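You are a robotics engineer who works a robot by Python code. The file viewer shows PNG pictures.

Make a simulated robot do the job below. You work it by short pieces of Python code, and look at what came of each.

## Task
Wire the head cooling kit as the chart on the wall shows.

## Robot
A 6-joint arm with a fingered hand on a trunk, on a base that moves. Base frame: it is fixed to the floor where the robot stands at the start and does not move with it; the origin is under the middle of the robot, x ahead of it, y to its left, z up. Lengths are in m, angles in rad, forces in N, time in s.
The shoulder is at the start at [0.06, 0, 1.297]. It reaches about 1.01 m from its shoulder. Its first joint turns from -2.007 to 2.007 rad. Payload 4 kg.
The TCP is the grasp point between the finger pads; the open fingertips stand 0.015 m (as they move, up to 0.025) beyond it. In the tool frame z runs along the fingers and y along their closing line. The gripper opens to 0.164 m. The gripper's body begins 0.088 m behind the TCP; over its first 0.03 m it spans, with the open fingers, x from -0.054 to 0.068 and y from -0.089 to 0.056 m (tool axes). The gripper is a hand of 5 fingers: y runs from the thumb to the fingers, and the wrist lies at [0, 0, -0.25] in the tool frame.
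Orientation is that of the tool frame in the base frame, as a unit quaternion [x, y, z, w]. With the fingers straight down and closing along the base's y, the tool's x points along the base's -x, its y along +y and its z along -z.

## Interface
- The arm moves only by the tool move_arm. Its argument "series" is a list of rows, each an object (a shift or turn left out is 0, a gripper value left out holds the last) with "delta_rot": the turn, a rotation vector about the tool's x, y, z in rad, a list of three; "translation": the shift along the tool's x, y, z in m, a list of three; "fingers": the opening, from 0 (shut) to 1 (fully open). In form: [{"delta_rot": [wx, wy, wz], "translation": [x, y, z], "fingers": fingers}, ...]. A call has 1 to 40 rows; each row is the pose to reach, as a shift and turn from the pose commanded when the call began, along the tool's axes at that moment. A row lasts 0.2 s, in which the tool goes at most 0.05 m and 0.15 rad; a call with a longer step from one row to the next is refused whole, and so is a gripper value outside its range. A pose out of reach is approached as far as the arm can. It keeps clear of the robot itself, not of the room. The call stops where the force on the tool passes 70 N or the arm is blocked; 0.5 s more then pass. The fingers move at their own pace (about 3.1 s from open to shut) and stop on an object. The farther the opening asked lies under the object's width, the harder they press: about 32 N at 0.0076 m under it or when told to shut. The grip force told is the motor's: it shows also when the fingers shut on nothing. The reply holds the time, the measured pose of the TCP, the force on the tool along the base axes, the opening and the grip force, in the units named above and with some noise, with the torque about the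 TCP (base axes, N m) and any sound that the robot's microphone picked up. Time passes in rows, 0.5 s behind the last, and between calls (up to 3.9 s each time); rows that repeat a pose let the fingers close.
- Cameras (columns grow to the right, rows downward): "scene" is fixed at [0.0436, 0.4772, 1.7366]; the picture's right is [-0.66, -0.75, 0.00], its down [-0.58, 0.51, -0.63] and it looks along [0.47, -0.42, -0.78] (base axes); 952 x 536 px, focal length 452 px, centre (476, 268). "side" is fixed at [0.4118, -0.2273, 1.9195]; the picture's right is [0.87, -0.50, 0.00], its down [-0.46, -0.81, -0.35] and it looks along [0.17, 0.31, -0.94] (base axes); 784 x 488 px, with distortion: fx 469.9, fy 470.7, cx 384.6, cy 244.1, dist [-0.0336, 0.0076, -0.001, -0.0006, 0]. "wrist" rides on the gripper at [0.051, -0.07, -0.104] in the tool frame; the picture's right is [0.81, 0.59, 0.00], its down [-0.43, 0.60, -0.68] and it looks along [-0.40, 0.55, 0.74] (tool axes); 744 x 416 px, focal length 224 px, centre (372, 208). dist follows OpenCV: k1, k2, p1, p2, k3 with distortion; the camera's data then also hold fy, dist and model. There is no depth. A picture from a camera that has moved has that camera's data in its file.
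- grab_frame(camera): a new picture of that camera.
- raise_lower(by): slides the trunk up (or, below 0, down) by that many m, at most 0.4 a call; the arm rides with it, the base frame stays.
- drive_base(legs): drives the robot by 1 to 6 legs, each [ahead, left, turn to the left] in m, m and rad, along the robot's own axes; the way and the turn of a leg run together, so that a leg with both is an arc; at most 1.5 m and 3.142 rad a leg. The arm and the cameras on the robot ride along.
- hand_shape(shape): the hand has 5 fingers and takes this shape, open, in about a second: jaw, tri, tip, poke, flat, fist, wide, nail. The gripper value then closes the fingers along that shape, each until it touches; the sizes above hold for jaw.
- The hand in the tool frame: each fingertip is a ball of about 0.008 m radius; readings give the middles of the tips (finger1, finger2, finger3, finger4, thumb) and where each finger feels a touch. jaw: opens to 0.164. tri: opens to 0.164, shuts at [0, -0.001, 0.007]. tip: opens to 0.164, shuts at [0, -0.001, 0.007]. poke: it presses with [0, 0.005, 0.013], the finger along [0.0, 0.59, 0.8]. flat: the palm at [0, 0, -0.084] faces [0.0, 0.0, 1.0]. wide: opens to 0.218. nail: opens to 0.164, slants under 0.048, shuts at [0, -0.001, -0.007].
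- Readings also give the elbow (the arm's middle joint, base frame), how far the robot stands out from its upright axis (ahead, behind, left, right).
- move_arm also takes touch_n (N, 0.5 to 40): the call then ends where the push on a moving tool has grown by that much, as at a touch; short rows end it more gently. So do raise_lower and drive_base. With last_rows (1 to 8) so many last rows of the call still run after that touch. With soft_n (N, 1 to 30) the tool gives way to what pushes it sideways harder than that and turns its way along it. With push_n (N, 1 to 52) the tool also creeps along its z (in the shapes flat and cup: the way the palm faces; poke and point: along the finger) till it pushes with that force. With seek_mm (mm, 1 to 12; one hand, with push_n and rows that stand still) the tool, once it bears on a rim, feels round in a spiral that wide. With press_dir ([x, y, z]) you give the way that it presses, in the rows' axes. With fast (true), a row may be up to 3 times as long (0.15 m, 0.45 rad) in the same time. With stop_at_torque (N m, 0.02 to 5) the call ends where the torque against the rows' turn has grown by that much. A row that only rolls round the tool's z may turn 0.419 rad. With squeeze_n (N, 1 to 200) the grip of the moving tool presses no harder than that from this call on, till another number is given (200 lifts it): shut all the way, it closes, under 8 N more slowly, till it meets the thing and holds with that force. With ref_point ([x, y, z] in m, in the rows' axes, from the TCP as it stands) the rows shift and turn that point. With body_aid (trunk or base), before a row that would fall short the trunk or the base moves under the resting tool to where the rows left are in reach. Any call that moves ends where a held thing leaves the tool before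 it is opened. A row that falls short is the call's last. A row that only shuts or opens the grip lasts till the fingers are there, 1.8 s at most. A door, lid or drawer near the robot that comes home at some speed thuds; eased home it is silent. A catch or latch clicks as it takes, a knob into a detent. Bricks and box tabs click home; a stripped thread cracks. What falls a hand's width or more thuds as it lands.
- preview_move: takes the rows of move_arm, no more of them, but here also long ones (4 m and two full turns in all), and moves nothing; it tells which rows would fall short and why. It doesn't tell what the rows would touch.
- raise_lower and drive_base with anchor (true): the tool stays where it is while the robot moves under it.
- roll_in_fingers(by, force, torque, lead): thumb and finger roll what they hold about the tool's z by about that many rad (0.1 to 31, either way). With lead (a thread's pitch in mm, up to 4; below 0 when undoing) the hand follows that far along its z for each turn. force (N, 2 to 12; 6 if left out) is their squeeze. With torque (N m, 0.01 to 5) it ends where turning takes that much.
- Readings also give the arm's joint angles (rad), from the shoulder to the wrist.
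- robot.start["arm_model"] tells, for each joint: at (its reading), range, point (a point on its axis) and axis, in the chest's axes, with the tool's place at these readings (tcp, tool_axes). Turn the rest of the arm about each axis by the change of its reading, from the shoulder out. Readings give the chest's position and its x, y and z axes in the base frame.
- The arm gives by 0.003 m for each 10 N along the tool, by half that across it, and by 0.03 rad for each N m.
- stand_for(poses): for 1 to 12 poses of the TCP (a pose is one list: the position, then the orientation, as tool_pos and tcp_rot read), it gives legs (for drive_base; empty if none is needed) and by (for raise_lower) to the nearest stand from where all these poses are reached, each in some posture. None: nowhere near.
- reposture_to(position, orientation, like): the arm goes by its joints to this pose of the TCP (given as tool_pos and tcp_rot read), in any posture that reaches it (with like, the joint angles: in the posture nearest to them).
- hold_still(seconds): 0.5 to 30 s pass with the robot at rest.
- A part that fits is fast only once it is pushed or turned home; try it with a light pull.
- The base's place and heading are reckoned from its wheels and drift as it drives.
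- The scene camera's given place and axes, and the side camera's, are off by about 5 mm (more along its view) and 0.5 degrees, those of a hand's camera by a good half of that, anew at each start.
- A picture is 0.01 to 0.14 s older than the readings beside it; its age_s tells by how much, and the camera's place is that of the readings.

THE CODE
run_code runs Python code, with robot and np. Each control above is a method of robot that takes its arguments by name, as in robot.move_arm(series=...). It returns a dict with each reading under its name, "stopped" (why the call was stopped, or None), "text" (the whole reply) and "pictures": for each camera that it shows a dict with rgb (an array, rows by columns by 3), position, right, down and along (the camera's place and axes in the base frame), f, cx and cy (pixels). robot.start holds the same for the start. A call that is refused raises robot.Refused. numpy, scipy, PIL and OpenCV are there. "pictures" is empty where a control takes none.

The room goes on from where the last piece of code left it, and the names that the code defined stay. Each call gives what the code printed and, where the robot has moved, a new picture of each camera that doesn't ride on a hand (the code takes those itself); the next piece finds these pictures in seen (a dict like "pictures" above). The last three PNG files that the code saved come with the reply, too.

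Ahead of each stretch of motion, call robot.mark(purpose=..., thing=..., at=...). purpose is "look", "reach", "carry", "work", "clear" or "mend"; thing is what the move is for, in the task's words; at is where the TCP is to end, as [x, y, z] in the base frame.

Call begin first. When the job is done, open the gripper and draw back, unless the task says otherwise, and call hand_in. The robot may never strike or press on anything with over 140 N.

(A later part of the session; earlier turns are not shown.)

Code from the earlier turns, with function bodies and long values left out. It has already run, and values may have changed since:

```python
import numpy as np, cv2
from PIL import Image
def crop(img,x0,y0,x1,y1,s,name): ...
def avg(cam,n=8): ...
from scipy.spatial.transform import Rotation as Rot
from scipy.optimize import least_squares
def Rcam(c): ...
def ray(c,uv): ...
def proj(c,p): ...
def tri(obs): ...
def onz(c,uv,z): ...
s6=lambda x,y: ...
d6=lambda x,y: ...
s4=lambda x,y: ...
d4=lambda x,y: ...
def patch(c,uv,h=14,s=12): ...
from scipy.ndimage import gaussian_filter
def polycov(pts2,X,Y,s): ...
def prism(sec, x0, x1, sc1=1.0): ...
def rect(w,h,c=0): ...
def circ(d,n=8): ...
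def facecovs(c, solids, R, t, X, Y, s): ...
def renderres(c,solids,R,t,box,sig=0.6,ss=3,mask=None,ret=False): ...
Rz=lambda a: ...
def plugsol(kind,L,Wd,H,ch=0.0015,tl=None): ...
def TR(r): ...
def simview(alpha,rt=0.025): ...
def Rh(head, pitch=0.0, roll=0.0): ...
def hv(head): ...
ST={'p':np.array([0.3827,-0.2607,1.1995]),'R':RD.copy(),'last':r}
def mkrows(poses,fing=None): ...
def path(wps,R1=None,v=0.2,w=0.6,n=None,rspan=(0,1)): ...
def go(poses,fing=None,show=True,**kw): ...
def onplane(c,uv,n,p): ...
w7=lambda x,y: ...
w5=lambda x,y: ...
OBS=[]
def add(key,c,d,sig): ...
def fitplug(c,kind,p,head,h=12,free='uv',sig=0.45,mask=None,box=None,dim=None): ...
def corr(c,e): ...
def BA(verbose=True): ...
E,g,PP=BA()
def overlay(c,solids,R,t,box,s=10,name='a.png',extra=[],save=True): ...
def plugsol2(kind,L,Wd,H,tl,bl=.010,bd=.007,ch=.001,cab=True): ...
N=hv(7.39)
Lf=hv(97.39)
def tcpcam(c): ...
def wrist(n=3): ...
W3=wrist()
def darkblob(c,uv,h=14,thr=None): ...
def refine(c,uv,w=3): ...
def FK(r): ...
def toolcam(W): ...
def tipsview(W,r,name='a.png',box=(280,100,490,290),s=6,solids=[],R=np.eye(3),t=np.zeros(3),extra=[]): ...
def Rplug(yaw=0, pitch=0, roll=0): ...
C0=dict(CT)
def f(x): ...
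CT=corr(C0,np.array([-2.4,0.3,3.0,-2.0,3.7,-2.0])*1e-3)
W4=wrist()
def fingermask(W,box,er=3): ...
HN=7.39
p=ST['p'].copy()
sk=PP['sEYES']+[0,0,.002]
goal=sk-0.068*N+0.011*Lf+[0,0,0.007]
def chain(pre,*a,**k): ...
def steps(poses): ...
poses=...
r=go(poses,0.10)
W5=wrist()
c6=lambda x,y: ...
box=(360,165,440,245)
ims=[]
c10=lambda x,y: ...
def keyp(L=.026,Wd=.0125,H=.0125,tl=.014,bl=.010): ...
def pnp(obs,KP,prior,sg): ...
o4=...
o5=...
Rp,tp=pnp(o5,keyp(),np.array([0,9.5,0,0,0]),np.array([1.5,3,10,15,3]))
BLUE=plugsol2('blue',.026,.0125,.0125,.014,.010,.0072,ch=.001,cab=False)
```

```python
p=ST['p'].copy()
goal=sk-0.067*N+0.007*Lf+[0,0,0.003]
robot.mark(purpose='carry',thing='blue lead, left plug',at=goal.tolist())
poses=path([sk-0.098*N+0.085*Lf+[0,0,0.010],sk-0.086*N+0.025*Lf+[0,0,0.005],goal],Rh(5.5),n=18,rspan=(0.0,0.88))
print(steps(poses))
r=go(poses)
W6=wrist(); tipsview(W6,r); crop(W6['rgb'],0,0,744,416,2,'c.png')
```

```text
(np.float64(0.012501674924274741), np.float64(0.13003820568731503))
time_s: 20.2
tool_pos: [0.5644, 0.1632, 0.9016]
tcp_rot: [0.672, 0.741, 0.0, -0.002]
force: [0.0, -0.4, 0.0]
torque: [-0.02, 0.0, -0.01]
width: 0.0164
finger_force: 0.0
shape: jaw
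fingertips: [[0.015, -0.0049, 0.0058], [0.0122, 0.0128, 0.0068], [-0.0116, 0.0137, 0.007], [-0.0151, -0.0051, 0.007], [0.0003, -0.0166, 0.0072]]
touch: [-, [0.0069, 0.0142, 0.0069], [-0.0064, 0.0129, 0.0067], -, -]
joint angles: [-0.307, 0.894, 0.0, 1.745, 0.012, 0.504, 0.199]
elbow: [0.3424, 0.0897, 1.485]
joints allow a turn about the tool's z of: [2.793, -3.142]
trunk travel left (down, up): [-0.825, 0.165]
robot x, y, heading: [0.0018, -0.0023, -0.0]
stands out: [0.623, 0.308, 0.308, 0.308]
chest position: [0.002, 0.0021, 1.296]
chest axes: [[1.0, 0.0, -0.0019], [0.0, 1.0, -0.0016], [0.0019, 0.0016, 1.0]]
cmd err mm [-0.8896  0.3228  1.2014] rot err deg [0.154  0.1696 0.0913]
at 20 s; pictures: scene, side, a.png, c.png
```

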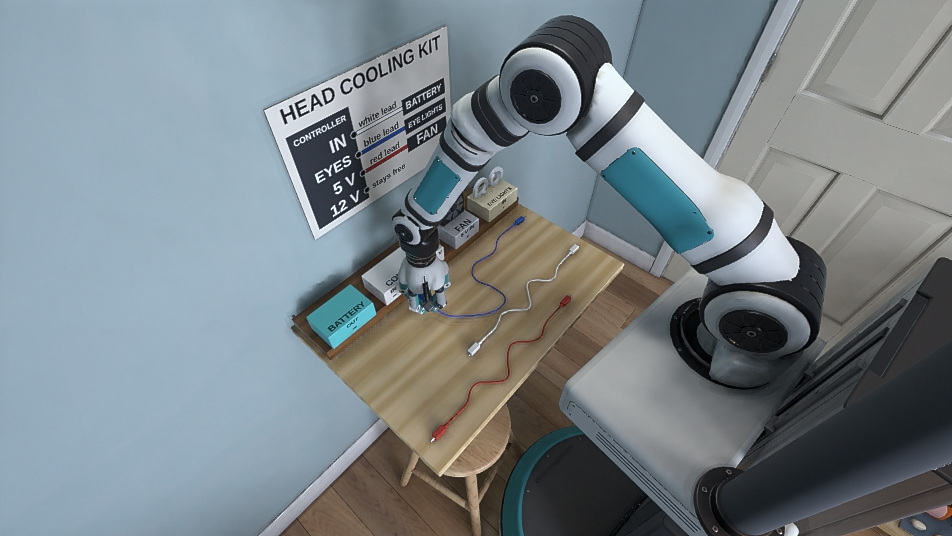

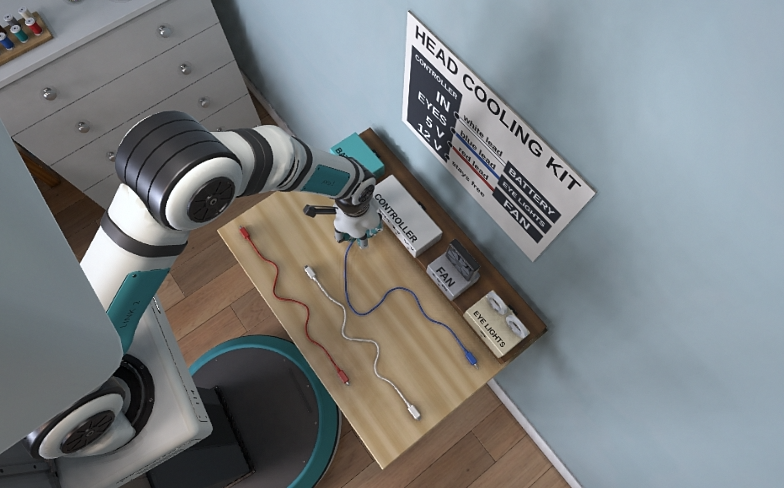

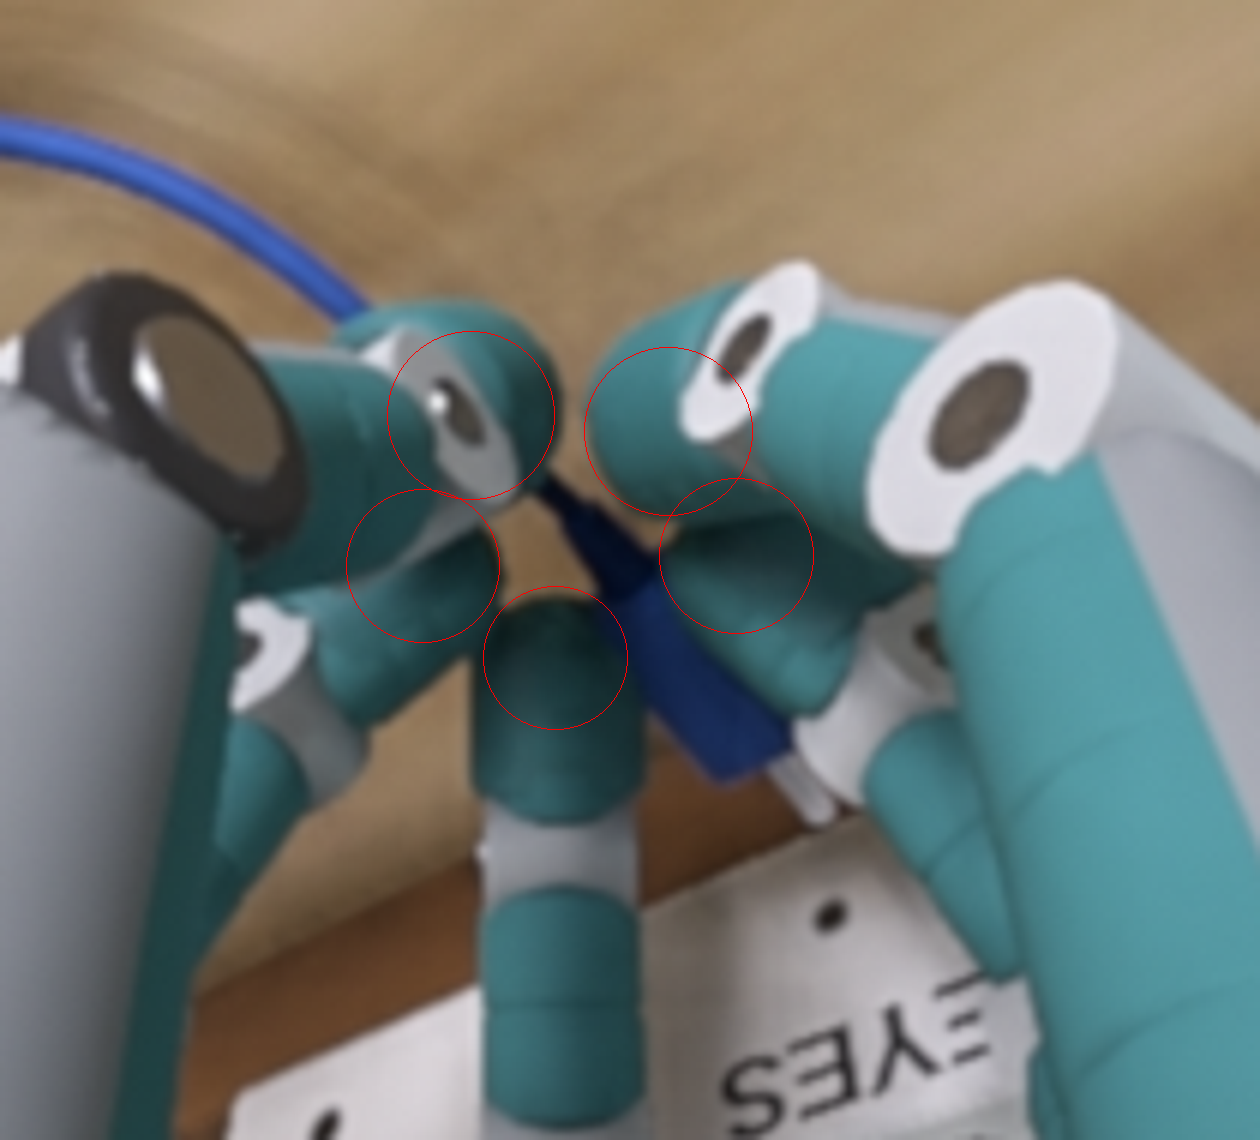

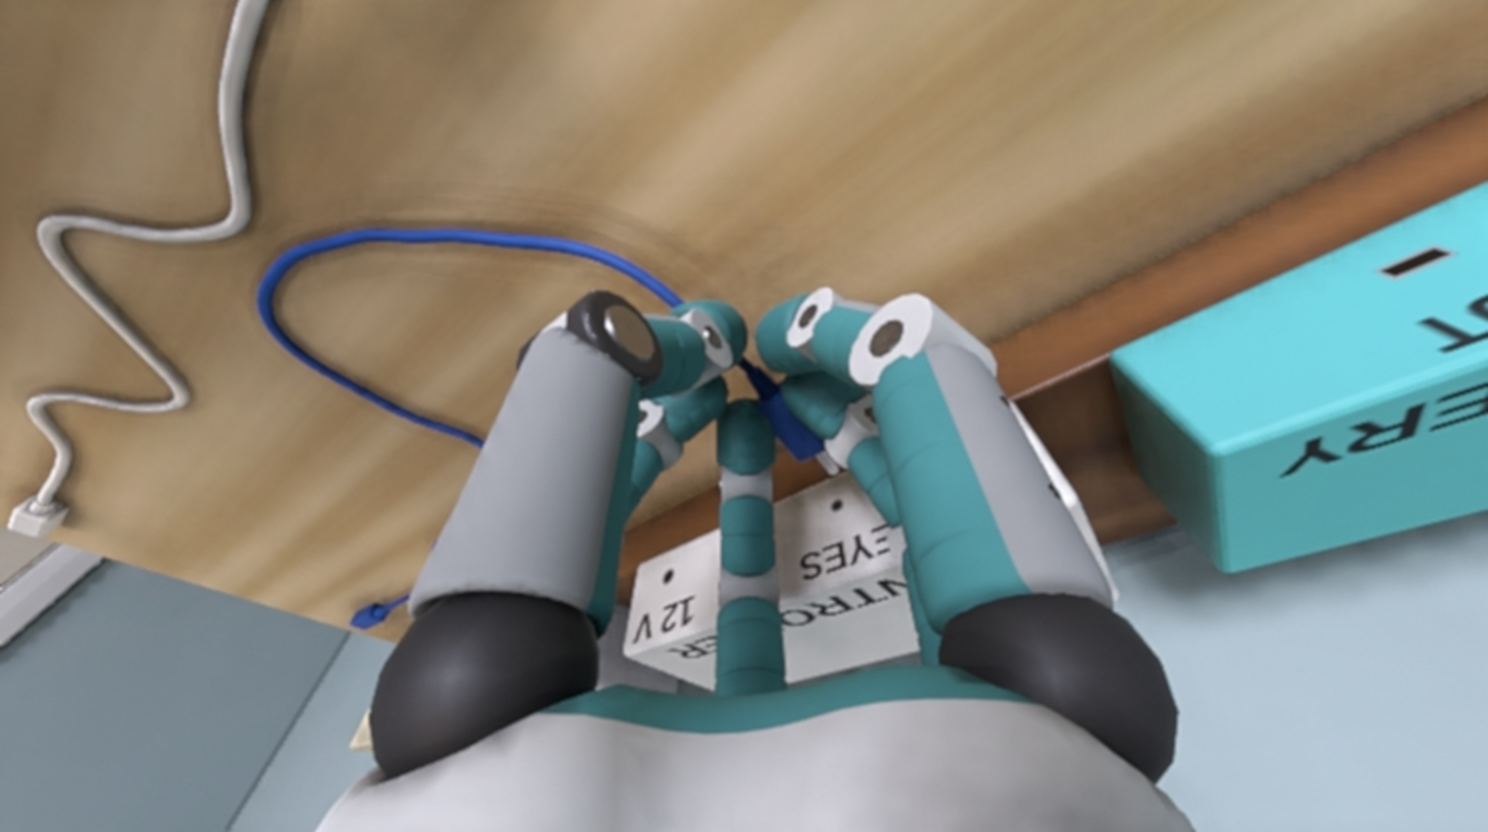

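```python
def gz(W,box=(360,165,440,265),s=10,gam=0.6):
    g=(255*(W['rgb']/255.)**gam).astype(np.uint8)
    return Image.fromarray(g).crop(box).resize(((box[2]-box[0])*s,(box[3]-box[1])*s),Image.BICUBIC)
gz(W6,s=12).save('a.png')
b={'sEYES':darkblob(W6,(418,252),7),'s12':darkblob(W6,(334,288),7),'sBAT':darkblob(W6,(707,131),24)}
print(b)
c6w=corr(W6,E['W'])
for k in b: print(k,proj(c6w,PP[k]))
add('W',W6,b,.4)
add('W',W6,{'bat_bfr':(555,179),'bat_tfr':(608,225),'bat_tbr':(613,287),'con_tfr':(312,327),'con_bfr':(319,282)},1.5)
b5={'sIN':darkblob(W5,(86,175),22)}; add('W',W5,b5,.5); print(b5,proj(corr(W5,E['W']),PP['sIN']))
add('W',W5,{'con_bfl':(165,192),'con_tfl':(96,252),'bat_tbr':(131,318)},2)
add('W',W3,{'blueL':W3['plug_uv']},.7); add('W',W3,{'con_bfl':(116.5,195),'bat_tbr':(72.5,342)},2)
E2,g2,PP2=BA()
```

```text
{'sEYES': array([417.7273, 250.0689]), 's12': array([334.1566, 288.3768]), 'sBAT': array([707.6746, 131.1683])}
sEYES [418.5038 249.7357]
s12 [333.0057 286.367 ]
sBAT [713.4739 123.2388]
{'sIN': array([ 86.139 , 175.9462])} [ 90.9791 175.0121]
cost 52.29332480621825 286
{'S': array([ 2.0329, -1.2256,  3.6131,  9.5798,  0.2222, -3.313 ]), 'D': array([ 0.0776,  1.26  , -4.5485,  1.3891, -0.5084,  5.719 ]), 'W': array([-1.5811, -0.0296,  1.111 , -3.5304,  2.1361, -2.1663])}
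psi 7.371514134455044 d 0.649505737894307 zs 0.8961652564817111 zplug 0.8536153715237456 ztop 0.9261348613183495 sd [0.6822 1.4207 1.6327 1.1277 1.3511 1.8707 1.271  0.6204 2.1863 2.1843 2.2002]
dv [[-0.1124 -0.0778 -0.2716]
 [ 0.3218 -0.4408  0.2364]
 [-0.1059 -0.0148  0.1692]
 [-0.4175  0.381  -0.865 ]
 [ 0.3373  0.2526  0.5796]]
sBAT [0.6132 0.323  0.8963]
sIN [0.628  0.2077 0.8962]
sEYES [0.6338 0.1623 0.8959]
s5 [0.6398 0.1161 0.8962]
s12 [0.6458 0.071  0.8962]
sFAN [ 0.66   -0.0393  0.8961]
sEYE [ 0.6787 -0.1837  0.8962]
blueL [0.5239 0.3323 0.8534]
blueR [ 0.6403 -0.2102  0.8537]
whiteL [0.4221 0.1473 0.8536]
whiteR [ 0.473  -0.2441  0.8536]
redL [0.3276 0.3183 0.8536]
redR [ 0.3757 -0.1026  0.8538]
tab_fl [0.269  0.3635 0.845 ]
tab_fr [ 0.3565 -0.3092  0.8435]
at 20 s; pictures: a.png
```

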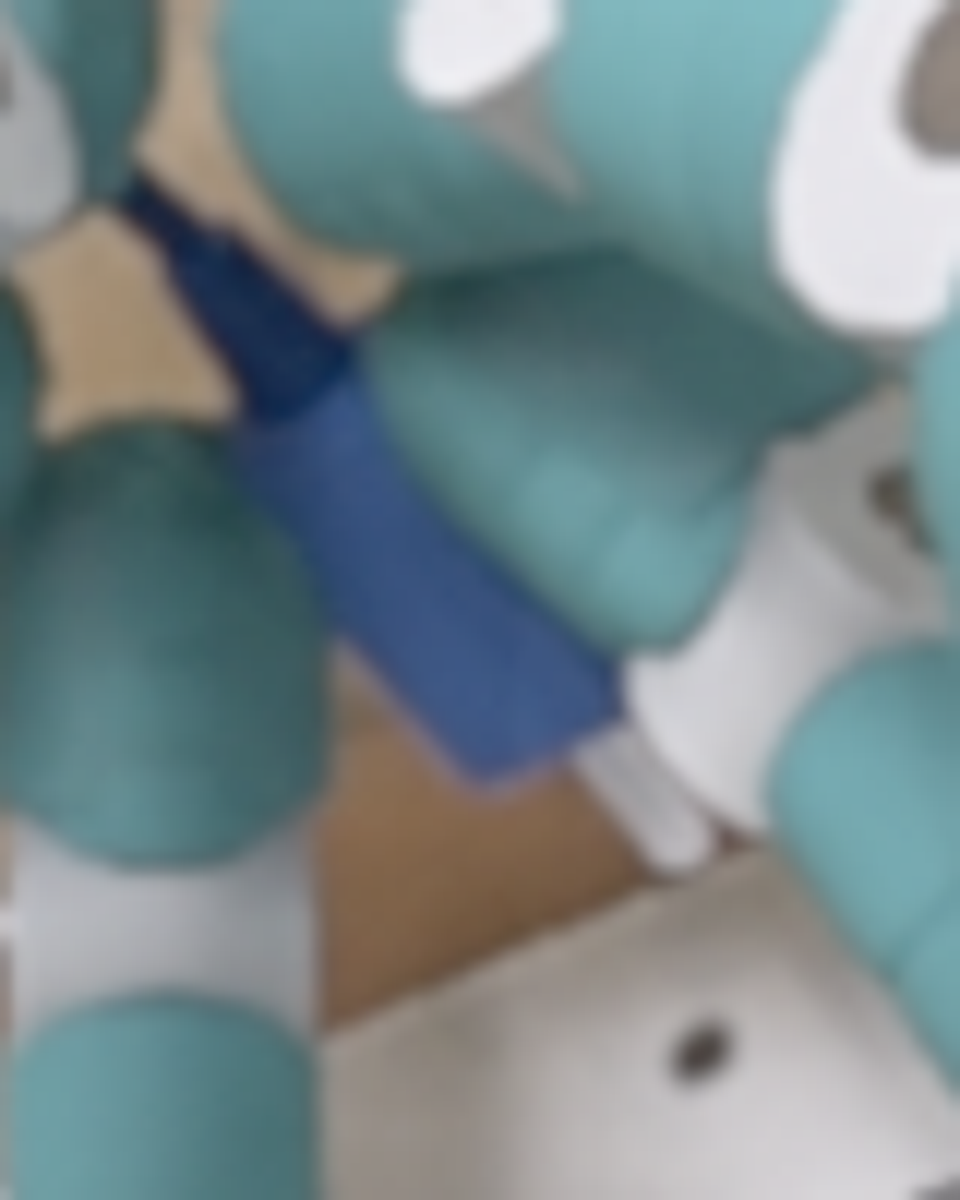

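```python
c12=lambda x,y:np.array([360+x/12,165+y/12])
OBS[:]=[o for o in OBS if not(o[1] is W6 and o[2]=='sEYES')]; add('W',W6,{'sEYES':c12(701,1051)},.4)
E2,g2,PP2=BA()
o6={'tip':(c12(689,858),.5),'ftf':(c12(478,792),.5),'rtf':(c12(240,450),1),'boot':(c12(200,240),1),'ftn':(c12(622,700),2)}
Rp,tp=pnp(o6,keyp(),np.array([0,9.5,0,0,0]),np.array([1.5,2,10,15,3]))
p6,R6=TR(r); pc6,Rc6=tcpcam(W6); print(p6,pc6)
cc=corr(W6,E2['W'])
sw=onplane(cc,c12(701,1051),N,PP2['sEYES']); q=Rcam(cc).T@(sw-cc['position']); st=CT['position']+Rcam(CT)@q
tip=Rp@keyp()['tip']+tp
print('socket in tool',st,'tip',tip,'diff (N,L,z)',np.array([N,Lf,[0,0,1]])@(R6@(st-tip)))
```

```text
cost 42.81503356093497 286
{'S': array([ 1.924 , -1.2327,  3.776 ,  9.7167,  0.3917, -3.0912]), 'D': array([ 0.1943,  1.2883, -4.5406,  1.3159, -0.4331,  6.0343]), 'W': array([-1.9089, -0.0112,  1.1144, -3.2374,  2.3868, -1.5217])}
psi 7.3664111151205764 d 0.6495850835646761 zs 0.8962064632417579 zplug 0.8536508746272297 ztop 0.9260727466352895 sd [0.6736 1.421  1.6327 1.1024 1.344  1.8168 1.2609 0.6172 2.1845 2.1833 2.1999]
dv [[-0.0862 -0.0468 -0.1875]
 [ 0.3087 -0.475   0.2488]
 [-0.1267 -0.0213  0.0538]
 [-0.4031  0.3881 -0.8298]
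 [ 0.3254  0.2486  0.594 ]]
sBAT [0.6132 0.3229 0.8963]
sIN [0.6281 0.2075 0.8962]
sEYES [0.634  0.1621 0.8962]
s5 [0.64   0.1159 0.8962]
s12 [0.6458 0.0707 0.8962]
sFAN [ 0.66   -0.0395  0.8962]
sEYE [ 0.6788 -0.1839  0.8962]
blueL [0.5241 0.3321 0.8535]
blueR [ 0.6403 -0.2104  0.8537]
whiteL [0.4222 0.1472 0.8536]
whiteR [ 0.473  -0.2442  0.8536]
redL [0.3278 0.3182 0.8536]
redR [ 0.3757 -0.1027  0.8538]
tab_fl [0.2692 0.3633 0.845 ]
tab_fr [ 0.3565 -0.3093  0.8435]
c mm [ 0.2708 26.0318 10.2538] ypr [ 1.6768 14.104  -1.2538] sd [0.7021 1.3209 1.4544 1.0113 1.745  2.5913] tip [0.001  0.0522 0.0037] res [ 0.1  0.1 -0.2 -0.5 -1.2  1.8  0.9 -1.   1.1  0.1 -0.   0.4  0.2  0.9 -0.4]
[0.5644 0.1632 0.9016] [0.5644 0.162  0.8989]
socket in tool [-0.0077  0.0702  0.0038] tip [0.001  0.0522 0.0037] diff (N,L,z) [ 0.0178 -0.0093 -0.0002]
at 20 s; pictures: none, as the robot has not moved
```

```python
E,PP=E2,PP2
HN=7.37;N=hv(HN);Lf=hv(HN+90);UP=np.array([0,0,1.]);NB=np.array([N,Lf,UP])
CT=corr(C0,np.array([-2.2,0.2,2.0,-2.8,2.8,-1.7])*1e-3)
def sock_tool(W,uv,name):
    cc=corr(W,E['W']); sw=onplane(cc,uv,N,PP[name]); return CT['position']+Rcam(CT)@(Rcam(cc).T@(sw-cc['position'])),sw
def rectify(W,center,hw=0.04,z0=-0.018,z1=0.032,res=0.0002):
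    cc=corr(W,E['W']); a=np.arange(hw,-hw,-res); z=np.arange(z1,z0,-res); A,Z=np.meshgrid(a,z)
    uv=proj(cc,(center+A[...,None]*Lf+Z[...,None]*UP).reshape(-1,3)).reshape(*A.shape,2).astype(np.float32)-.5
    return cv2.remap(W['rgb'],uv[...,0],uv[...,1],cv2.INTER_CUBIC)
Rp,tp=pnp(o6,keyp(),np.array([0,9.,0,0,0]),np.array([1.5,1.2,10,15,3])); tip=Rp@keyp()['tip']+tp
st,sw6=sock_tool(W6,c12(701,1051),'sEYES')
los=tip-CT['position']; los/=np.linalg.norm(los)
d=R6@(st-0.0055*los-tip); print(NB@d)
goal=ST['p']+d
robot.mark(purpose='carry',thing='blue lead, left plug',at=goal.tolist())
r=go(path([goal],n=5))
W7=wrist(); gz(W7,s=12).save('a.png')
Image.fromarray(np.vstack([rectify(W,sw6) for W in (W6,W7)])).resize((800,1000)).save('b.png')
```

```text
c mm [ 0.7111 25.487   9.4428] ypr [ 1.667  14.0859 -1.3117] sd [0.5436 0.9796 1.0443 0.9646 1.562  2.5906] tip [0.0015 0.0517 0.0029] res [ 0.1  0.2 -0.3 -0.5 -1.2  1.8  0.8 -1.   1.1  0.1  0.3  0.4  0.2  0.9 -0.4]
[ 0.0139 -0.0076  0.0032]
time_s: 21.7
tool_pos: [0.5802, 0.1561, 0.9031]
tcp_rot: [0.672, 0.741, 0.0, -0.002]
force: [-0.4, -0.3, 0.2]
torque: [0.0, 0.01, -0.05]
width: 0.016
finger_force: 0.1
shape: jaw
fingertips: [[0.015, -0.0049, 0.0058], [0.0122, 0.0134, 0.0072], [-0.0107, 0.013, 0.0069], [-0.0151, -0.0051, 0.007], [0.0003, -0.0166, 0.0072]]
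touch: [-, [0.0071, 0.0145, 0.0087], [-0.0072, 0.0127, 0.0075], -, -]
joint angles: [-0.286, 0.908, 0.0, 1.7, 0.01, 0.534, 0.18]
elbow: [0.349, 0.0845, 1.487]
joints allow a turn about the tool's z of: [2.793, -3.142]
trunk travel left (down, up): [-0.825, 0.165]
robot x, y, heading: [0.0018, -0.0023, -0.0]
stands out: [0.638, 0.308, 0.308, 0.308]
chest position: [0.002, 0.0021, 1.296]
chest axes: [[1.0, 0.0, -0.0019], [0.0, 1.0, -0.0015], [0.0019, 0.0015, 1.0]]
cmd err mm [ 0.1729 -0.9708 -0.4892] rot err deg [0.154  0.1696 0.0913]
at 22 s; pictures: scene, side, a.png, b.png
```

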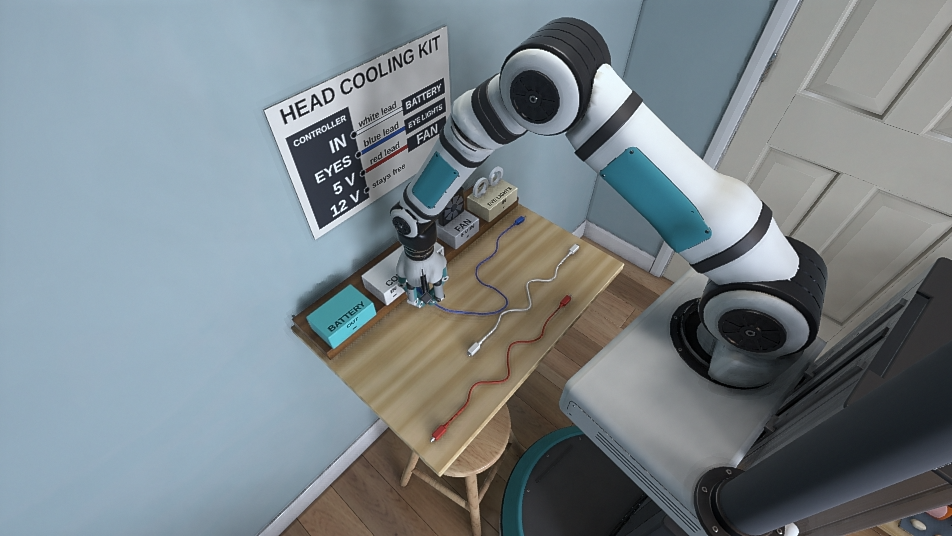

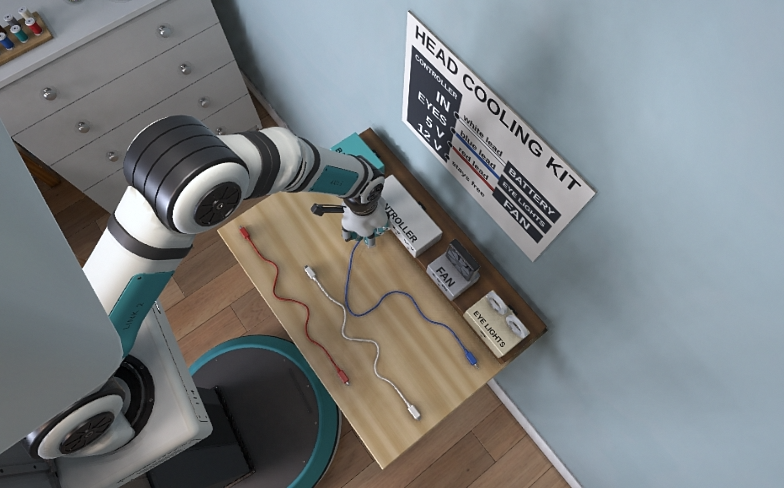

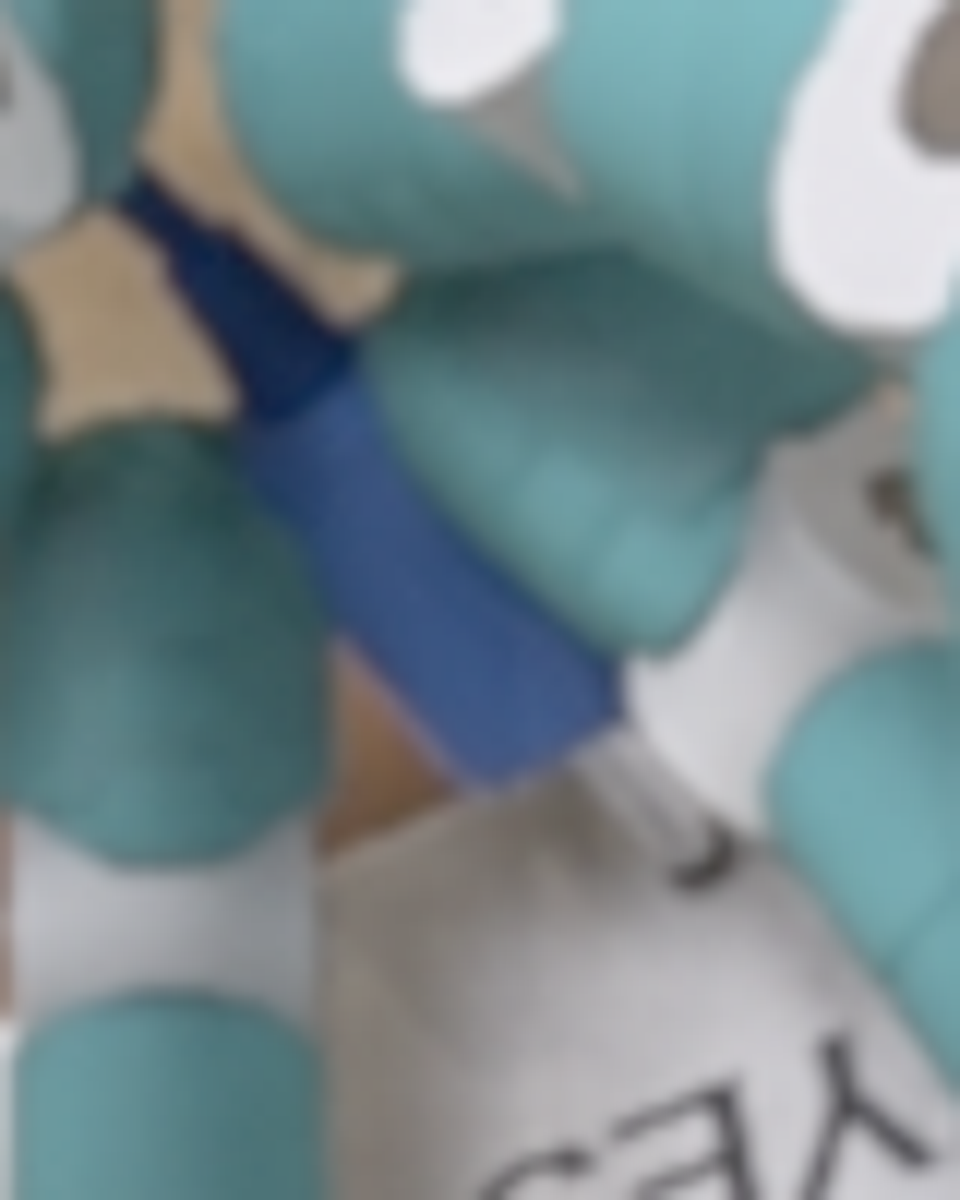

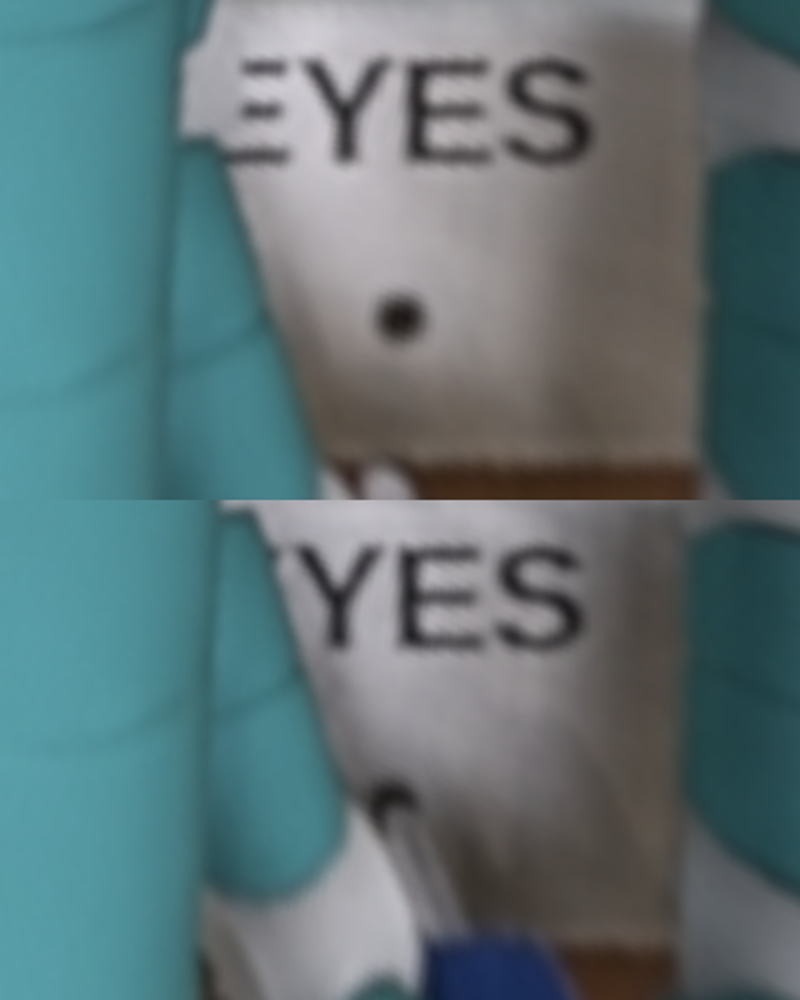

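```python
p7,R7=TR(r)
lw=R7@los; print(NB@lw)
a=ST['p']+0.0005*Lf+0.0011*UP
robot.mark(purpose='work',thing='blue plug into the controller EYES socket',at=(a+0.006*lw).tolist())
poses=[(a+lw*0.0009*i,ST['R']) for i in range(1,14)]
r=go(poses,touch_n=1.5)
W8=wrist(); gz(W8,s=12).save('a.png')
print(NB@(TR(r)[0]-p7),NB@(tcpcam(W8)[0]-tcpcam(W7)[0]))
Image.fromarray(np.vstack([rectify(W,sw6) for W in (W7,W8)])).resize((800,1000)).save('b.png')
```

```text
[ 0.7149 -0.2998 -0.6317]
time_s: 24.0
tool_pos: [0.5835, 0.1563, 0.9006]
tcp_rot: [0.672, 0.741, 0.001, -0.002]
force: [0.1, 0.1, 0.5]
torque: [0.01, -0.01, 0.03]
width: 0.0161
finger_force: 0.0
shape: jaw
fingertips: [[0.015, -0.0049, 0.0058], [0.0115, 0.0129, 0.0067], [-0.0107, 0.013, 0.0069], [-0.0151, -0.0051, 0.007], [0.0003, -0.0166, 0.0072]]
touch: [-, [0.007, 0.0124, 0.0087], [-0.007, 0.0125, 0.0087], -, -]
joint angles: [-0.284, 0.92, 0.0, 1.682, 0.01, 0.538, 0.176]
elbow: [0.3522, 0.0841, 1.4799]
joints allow a turn about the tool's z of: [2.793, -3.142]
trunk travel left (down, up): [-0.825, 0.165]
robot x, y, heading: [0.0018, -0.0023, -0.0]
stands out: [0.642, 0.308, 0.308, 0.308]
chest position: [0.0019, 0.0021, 1.296]
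chest axes: [[1.0, 0.0, -0.0018], [0.0, 1.0, -0.0015], [0.0018, 0.0015, 1.0]]
stopped in row 9: the force on the tool changed by as much as was asked; the commanded pose now lies on the row's line, as far along as the tool got
cmd err mm [-5.208   1.1388  3.3019] rot err deg [0.2388 0.0926 0.0913]
[ 0.0033 -0.0002 -0.0025] [ 0.0037 -0.0015 -0.0028]
at 24 s; pictures: scene, side, a.png, b.png
```

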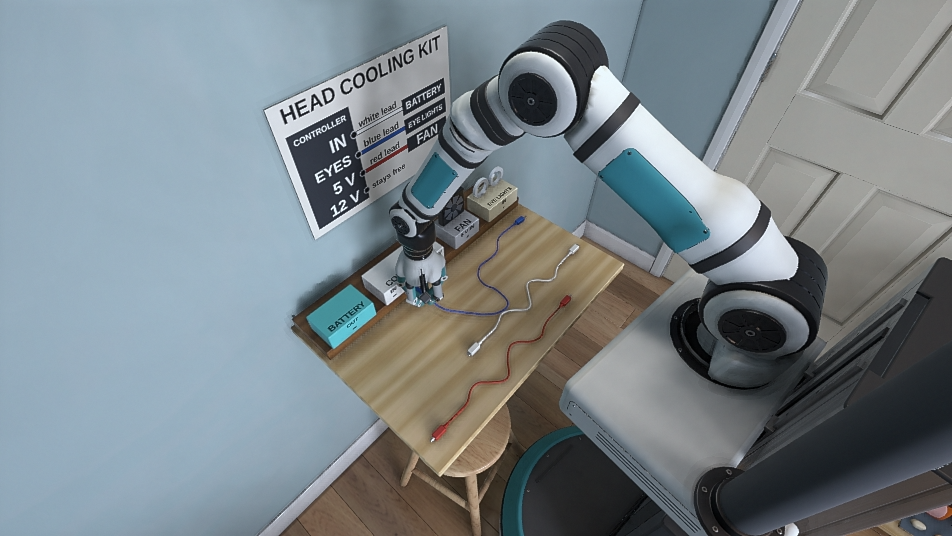

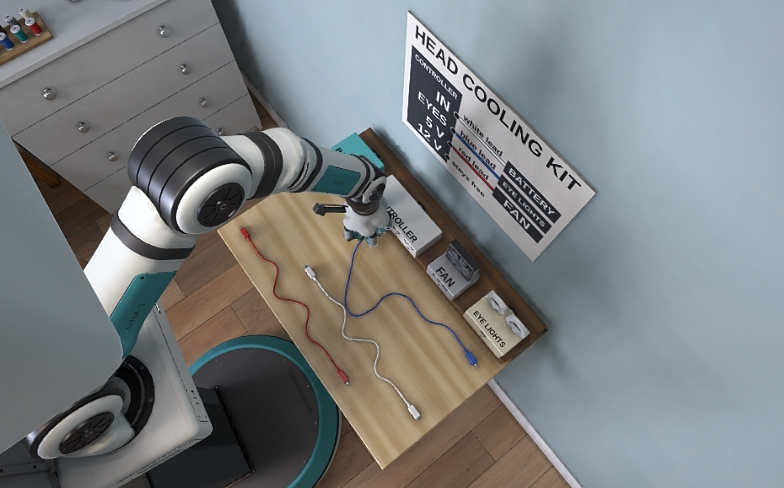

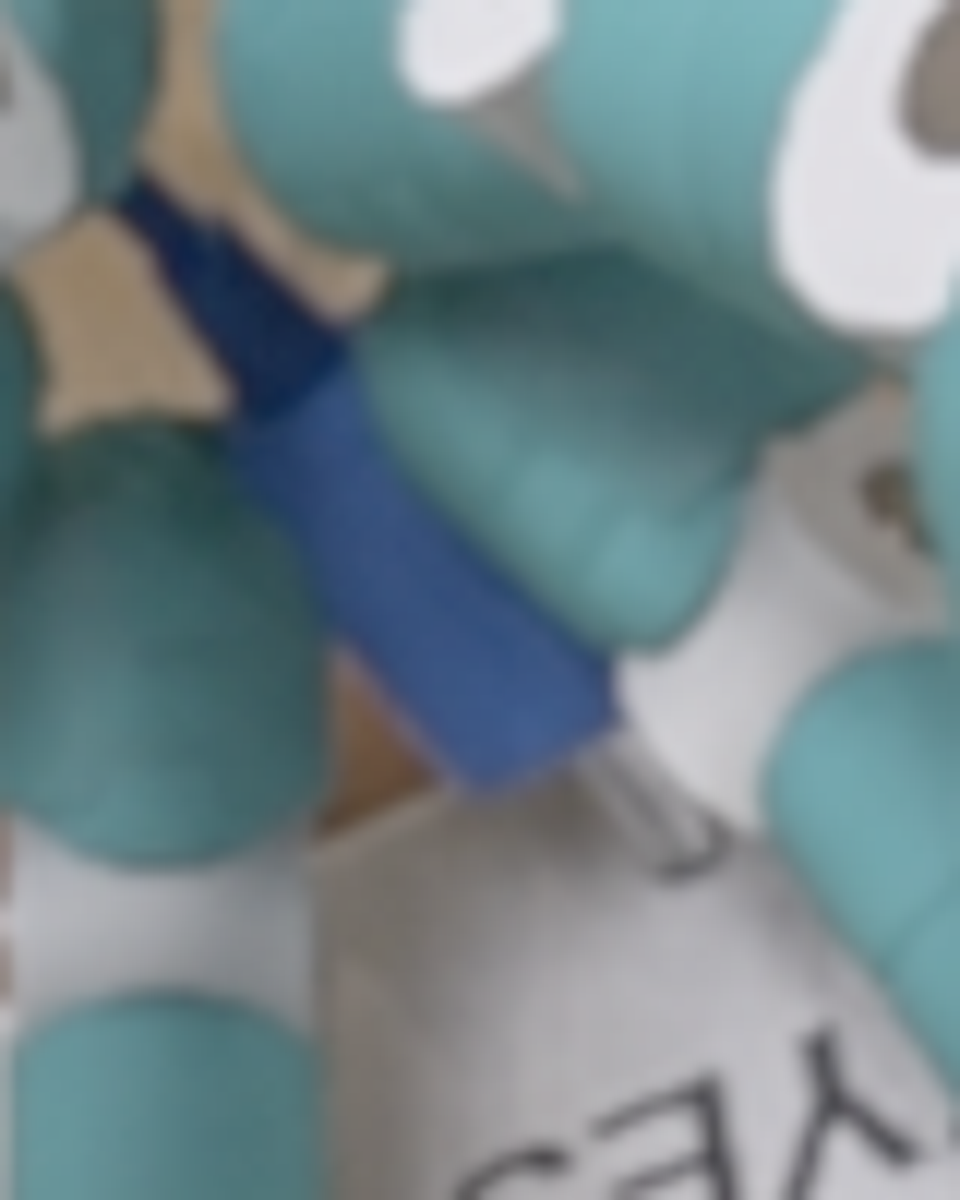

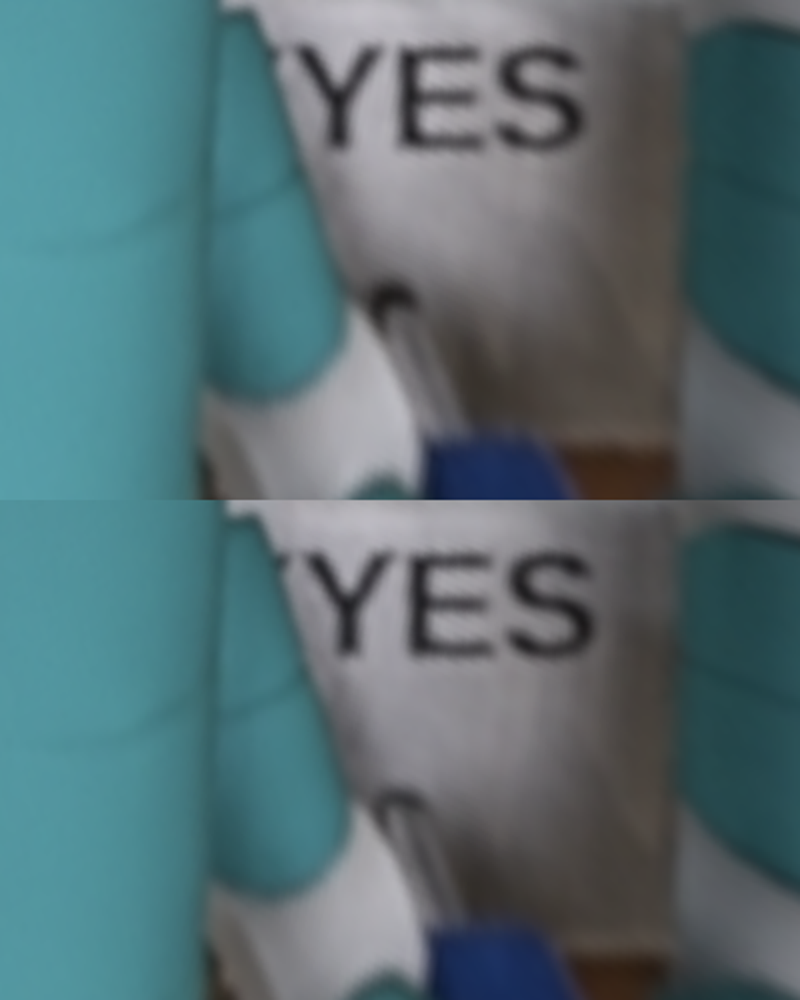

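```python
p8=TR(r)[0]; a=ST['p'].copy(); Rr=ST['R']
seq=[(1.0,0),(1.4,1),(1.8,2.5),(2.2,4),(2.7,5.5),(3.3,7),(4,8.3),(5,9),(6,9),(7,9)]
poses=[(a+1e-3*(u*N+v*UP),Rr) for u,v in seq]
robot.mark(purpose='work',thing='blue plug into the controller EYES socket',at=poses[-1][0].tolist())
r=go(poses,touch_n=7)
W9=wrist(); gz(W9,s=12).save('a.png')
print(NB@(TR(r)[0]-p8),NB@(tcpcam(W9)[0]-tcpcam(W8)[0]))
```

```text
time_s: 26.4
tool_pos: [0.5906, 0.1554, 0.9094]
tcp_rot: [0.672, 0.741, -0.003, -0.005]
force: [-2.1, 0.1, -2.1]
torque: [0.0, 0.16, 0.0]
width: 0.0168
finger_force: 0.1
shape: jaw
fingertips: [[0.015, -0.0049, 0.0058], [0.0123, 0.0108, 0.0059], [-0.0104, 0.0118, 0.0062], [-0.0151, -0.0051, 0.007], [0.0002, -0.0164, 0.0068]]
touch: [-, [0.0076, 0.0121, 0.0069], [-0.0059, 0.0117, 0.0072], -, -]
joint angles: [-0.281, 0.915, 0.0, 1.662, 0.012, 0.572, 0.173]
elbow: [0.35, 0.0842, 1.4843]
joints allow a turn about the tool's z of: [2.793, -3.142]
trunk travel left (down, up): [-0.825, 0.165]
robot x, y, heading: [0.0018, -0.0023, -0.0]
stands out: [0.65, 0.308, 0.308, 0.308]
chest position: [0.0018, 0.002, 1.296]
chest axes: [[1.0, 0.0, -0.0017], [0.0, 1.0, -0.0015], [0.0017, 0.0015, 1.0]]
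cmd err mm [ 0.1578 -1.7979 -0.2   ] rot err deg [0.1307 0.655  0.0913]
[ 0.0069 -0.0018  0.0088] [0.0067 0.0007 0.0087]
at 27 s; pictures: scene, side, a.png
```

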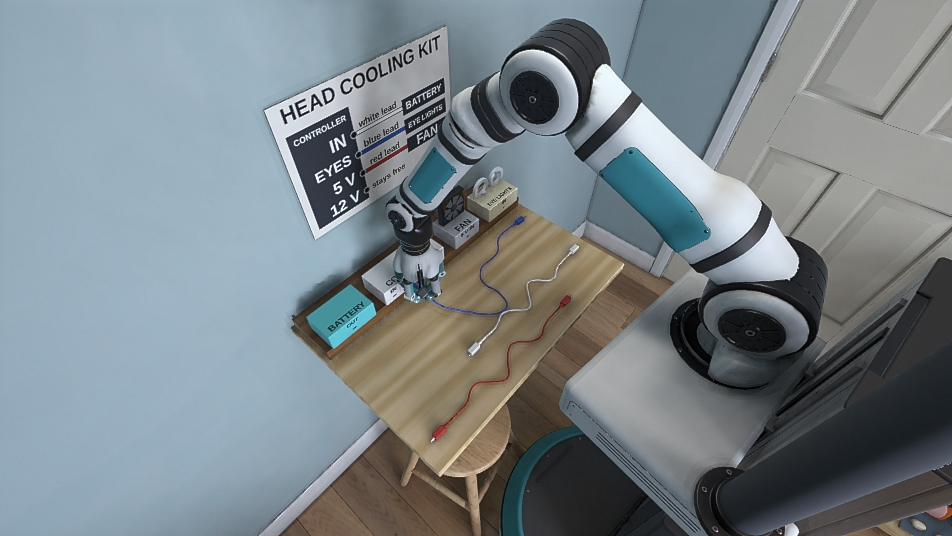

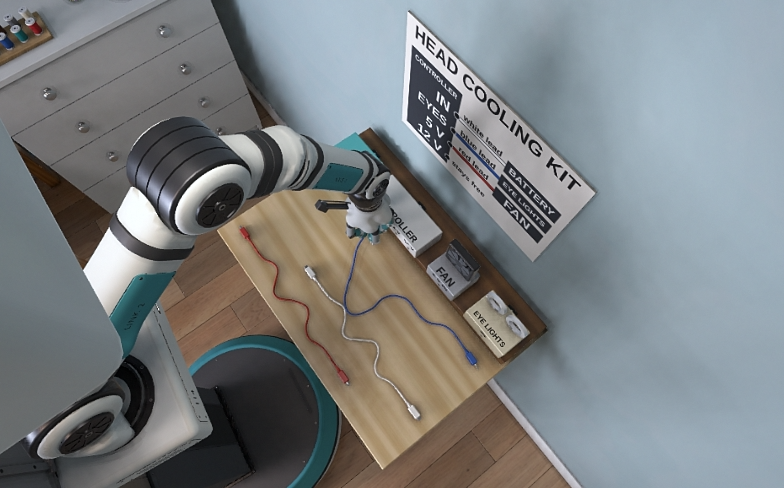

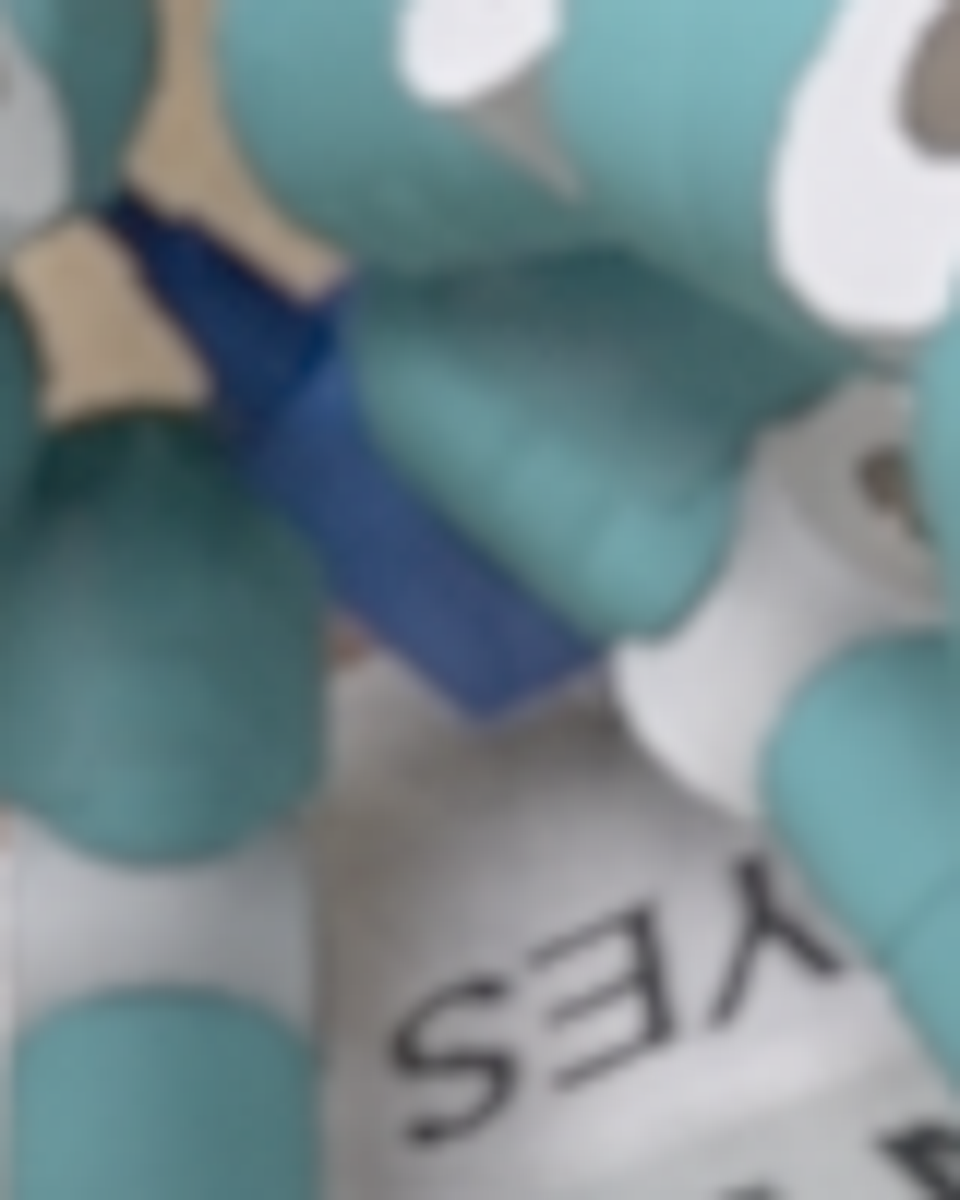

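```python
def label_shift(Wref,W,center,roi=(-0.020,0.010,0.013,0.028)):
    # in-plane shift (left, up) of the face's print between two views; roi: left from, left to, z from, z to
    res=.0002;hw=.04;z1=.032
    A=rectify(Wref,center).astype(np.float32).mean(2);B=rectify(W,center).astype(np.float32).mean(2)
    A-=gaussian_filter(A,12);B-=gaussian_filter(B,12)
    c0,c1=int((hw-roi[1])/res),int((hw-roi[0])/res); r0,r1=int((z1-roi[3])/res),int((z1-roi[2])/res)
    m=18; T=A[r0:r1,c0:c1]; S=B[max(r0-m,0):r1+m,c0-m:c1+m]; cc=cv2.matchTemplate(S,T,cv2.TM_CCOEFF_NORMED); i,j=np.unravel_index(cc.argmax(),cc.shape)
    return -(j-m)*res*Lf-(i+max(r0-m,0)-r0)*res*UP,cc.max()
def sock_by_label(Wref,W,center,**k):
    d,s=label_shift(Wref,W,center,**k); cc=corr(W,E['W'])
    return CT['position']+Rcam(CT)@(Rcam(cc).T@(center+d-cc['position'])),NB@d,s
for W in (W7,W8,W9): print(sock_by_label(W6,W,sw6))
o8={'tip':(c12(685,855),.7),'ftf':(c12(476,797),.5),'rtf':(c12(235,450),1),'boot':(c12(192,232),1),'ftn':(c12(618,705),2)}
o9={'ftf':(c12(482,730),.5),'rtf':(c12(235,455),1.2),'boot':(c12(165,238),1),'rbn':(c12(345,270),1.5)}
pnp(o8,keyp(),np.array([0,9.,0,0,0]),np.array([1.5,1.2,10,15,3]))
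Rp,tp=pnp(o9,keyp(),np.array([0.5,11.,0,0,0]),np.array([1,1.2,4,15,3]))
```

```text
(array([0.0012, 0.0546, 0.005 ]), array([-0.    ,  0.0008,  0.0014]), np.float32(0.9775743))
(array([0.0017, 0.0508, 0.003 ]), array([ 0.    , -0.0002,  0.0006]), np.float32(0.9801675))
(array([0.0023, 0.0442, 0.0106]), array([-0.    ,  0.0014,  0.0014]), np.float32(0.9508924))
c mm [ 0.6791 25.013   9.0339] ypr [ 1.7638 14.1292 -1.8053] sd [0.5512 0.9851 1.0445 1.0858 1.8283 2.6361] tip [0.0015 0.0512 0.0024] res [ 0.3  0.6 -0.4 -1.1 -1.2  1.8  1.  -0.4  1.2 -0.1  0.3  0.   0.2  0.9 -0.6]
c mm [ 0.9025 23.5912 11.2577] ypr [ 4.0466  2.4186 -2.3935] sd [0.5066 0.921  0.9931 1.3256 2.3378 2.7599] tip [0.0028 0.0505 0.0101] res [-0.1 -0.  -1.4  1.4  0.6 -0.2  1.3 -1.5 -0.1  0.2  1.   0.2 -0.8]
at 27 s; pictures: none, as the robot has not moved
```

```python
def pivot(hinge_t,seq,head,p0=None,R0=None):
    # seq: (advance mm, raise mm, lean deg) ; hinge in tool frame
    p0=ST['p'] if p0 is None else p0; R0=ST['R'] if R0 is None else R0
    H=p0+R0@hinge_t; out=[]
    for u,v,th in seq:
        R=Rot.from_rotvec(-np.radians(th)*hv(head+90)).as_matrix()@R0
        out.append((H+1e-3*(u*N+v*UP)-R@hinge_t,R))
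    return out
Hg=np.array([0.0,0.0115,0.0062])
seq=[(u,0.3,th) for u,th in zip([0.3,0.8,1.5,2.3,3.2,4.2,5.2,6.2,7.2,8.2,9.0,9.8,10.6,11.4],[1,3,5,7,9,11,12.5,13.5,14,14,14,14,14,14])]
poses=pivot(Hg,seq,5.5); print(poses[-1][1][:,1])
p9,R9=TR(r)
robot.mark(purpose='work',thing='blue plug into the controller EYES socket',at=poses[-1][0].tolist())
r=go(poses,touch_n=10)
W10=wrist(); gz(W10,s=12).save('a.png')
print(sock_by_label(W6,W10,sw6))
crop(avg('side',3)['rgb'],320,170,420,270,10,'b.png')
```

```text
[0.9658 0.093  0.2419]
time_s: 30.1
tool_pos: [0.5948, 0.1552, 0.9048]
tcp_rot: [0.668, 0.735, 0.084, 0.076]
force: [-12.3, -1.3, -3.4]
torque: [-0.01, 0.25, 0.02]
width: 0.0168
finger_force: 0.0
shape: jaw
fingertips: [[0.0163, -0.0055, 0.006], [0.0119, 0.0079, 0.0048], [-0.0108, 0.01, 0.0048], [-0.0151, -0.0051, 0.007], [0.0002, -0.0164, 0.0068]]
touch: [-, [0.0081, 0.0086, 0.0073], [-0.0062, 0.0097, 0.0065], -, -]
joint angles: [-0.3, 0.859, 0.0, 1.84, -0.199, 0.222, 0.394]
elbow: [0.341, 0.087, 1.496]
joints allow a turn about the tool's z of: [2.618, -3.491]
trunk travel left (down, up): [-0.825, 0.165]
robot x, y, heading: [0.0017, -0.0023, -0.0]
stands out: [0.642, 0.308, 0.308, 0.308]
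chest position: [0.0001, 0.0025, 1.297]
chest axes: [[1.0, 0.0001, -0.0008], [-0.0001, 1.0, -0.0015], [0.0008, 0.0015, 1.0]]
cmd err mm [-5.795  -3.3493 -2.1337] rot err deg [-0.0656  0.9849 -0.0283]
(array([0.0024, 0.037 , 0.0157]), array([-0.    ,  0.0004,  0.001 ]), np.float32(0.86774886))
at 30 s; pictures: scene, side, a.png, b.png
```

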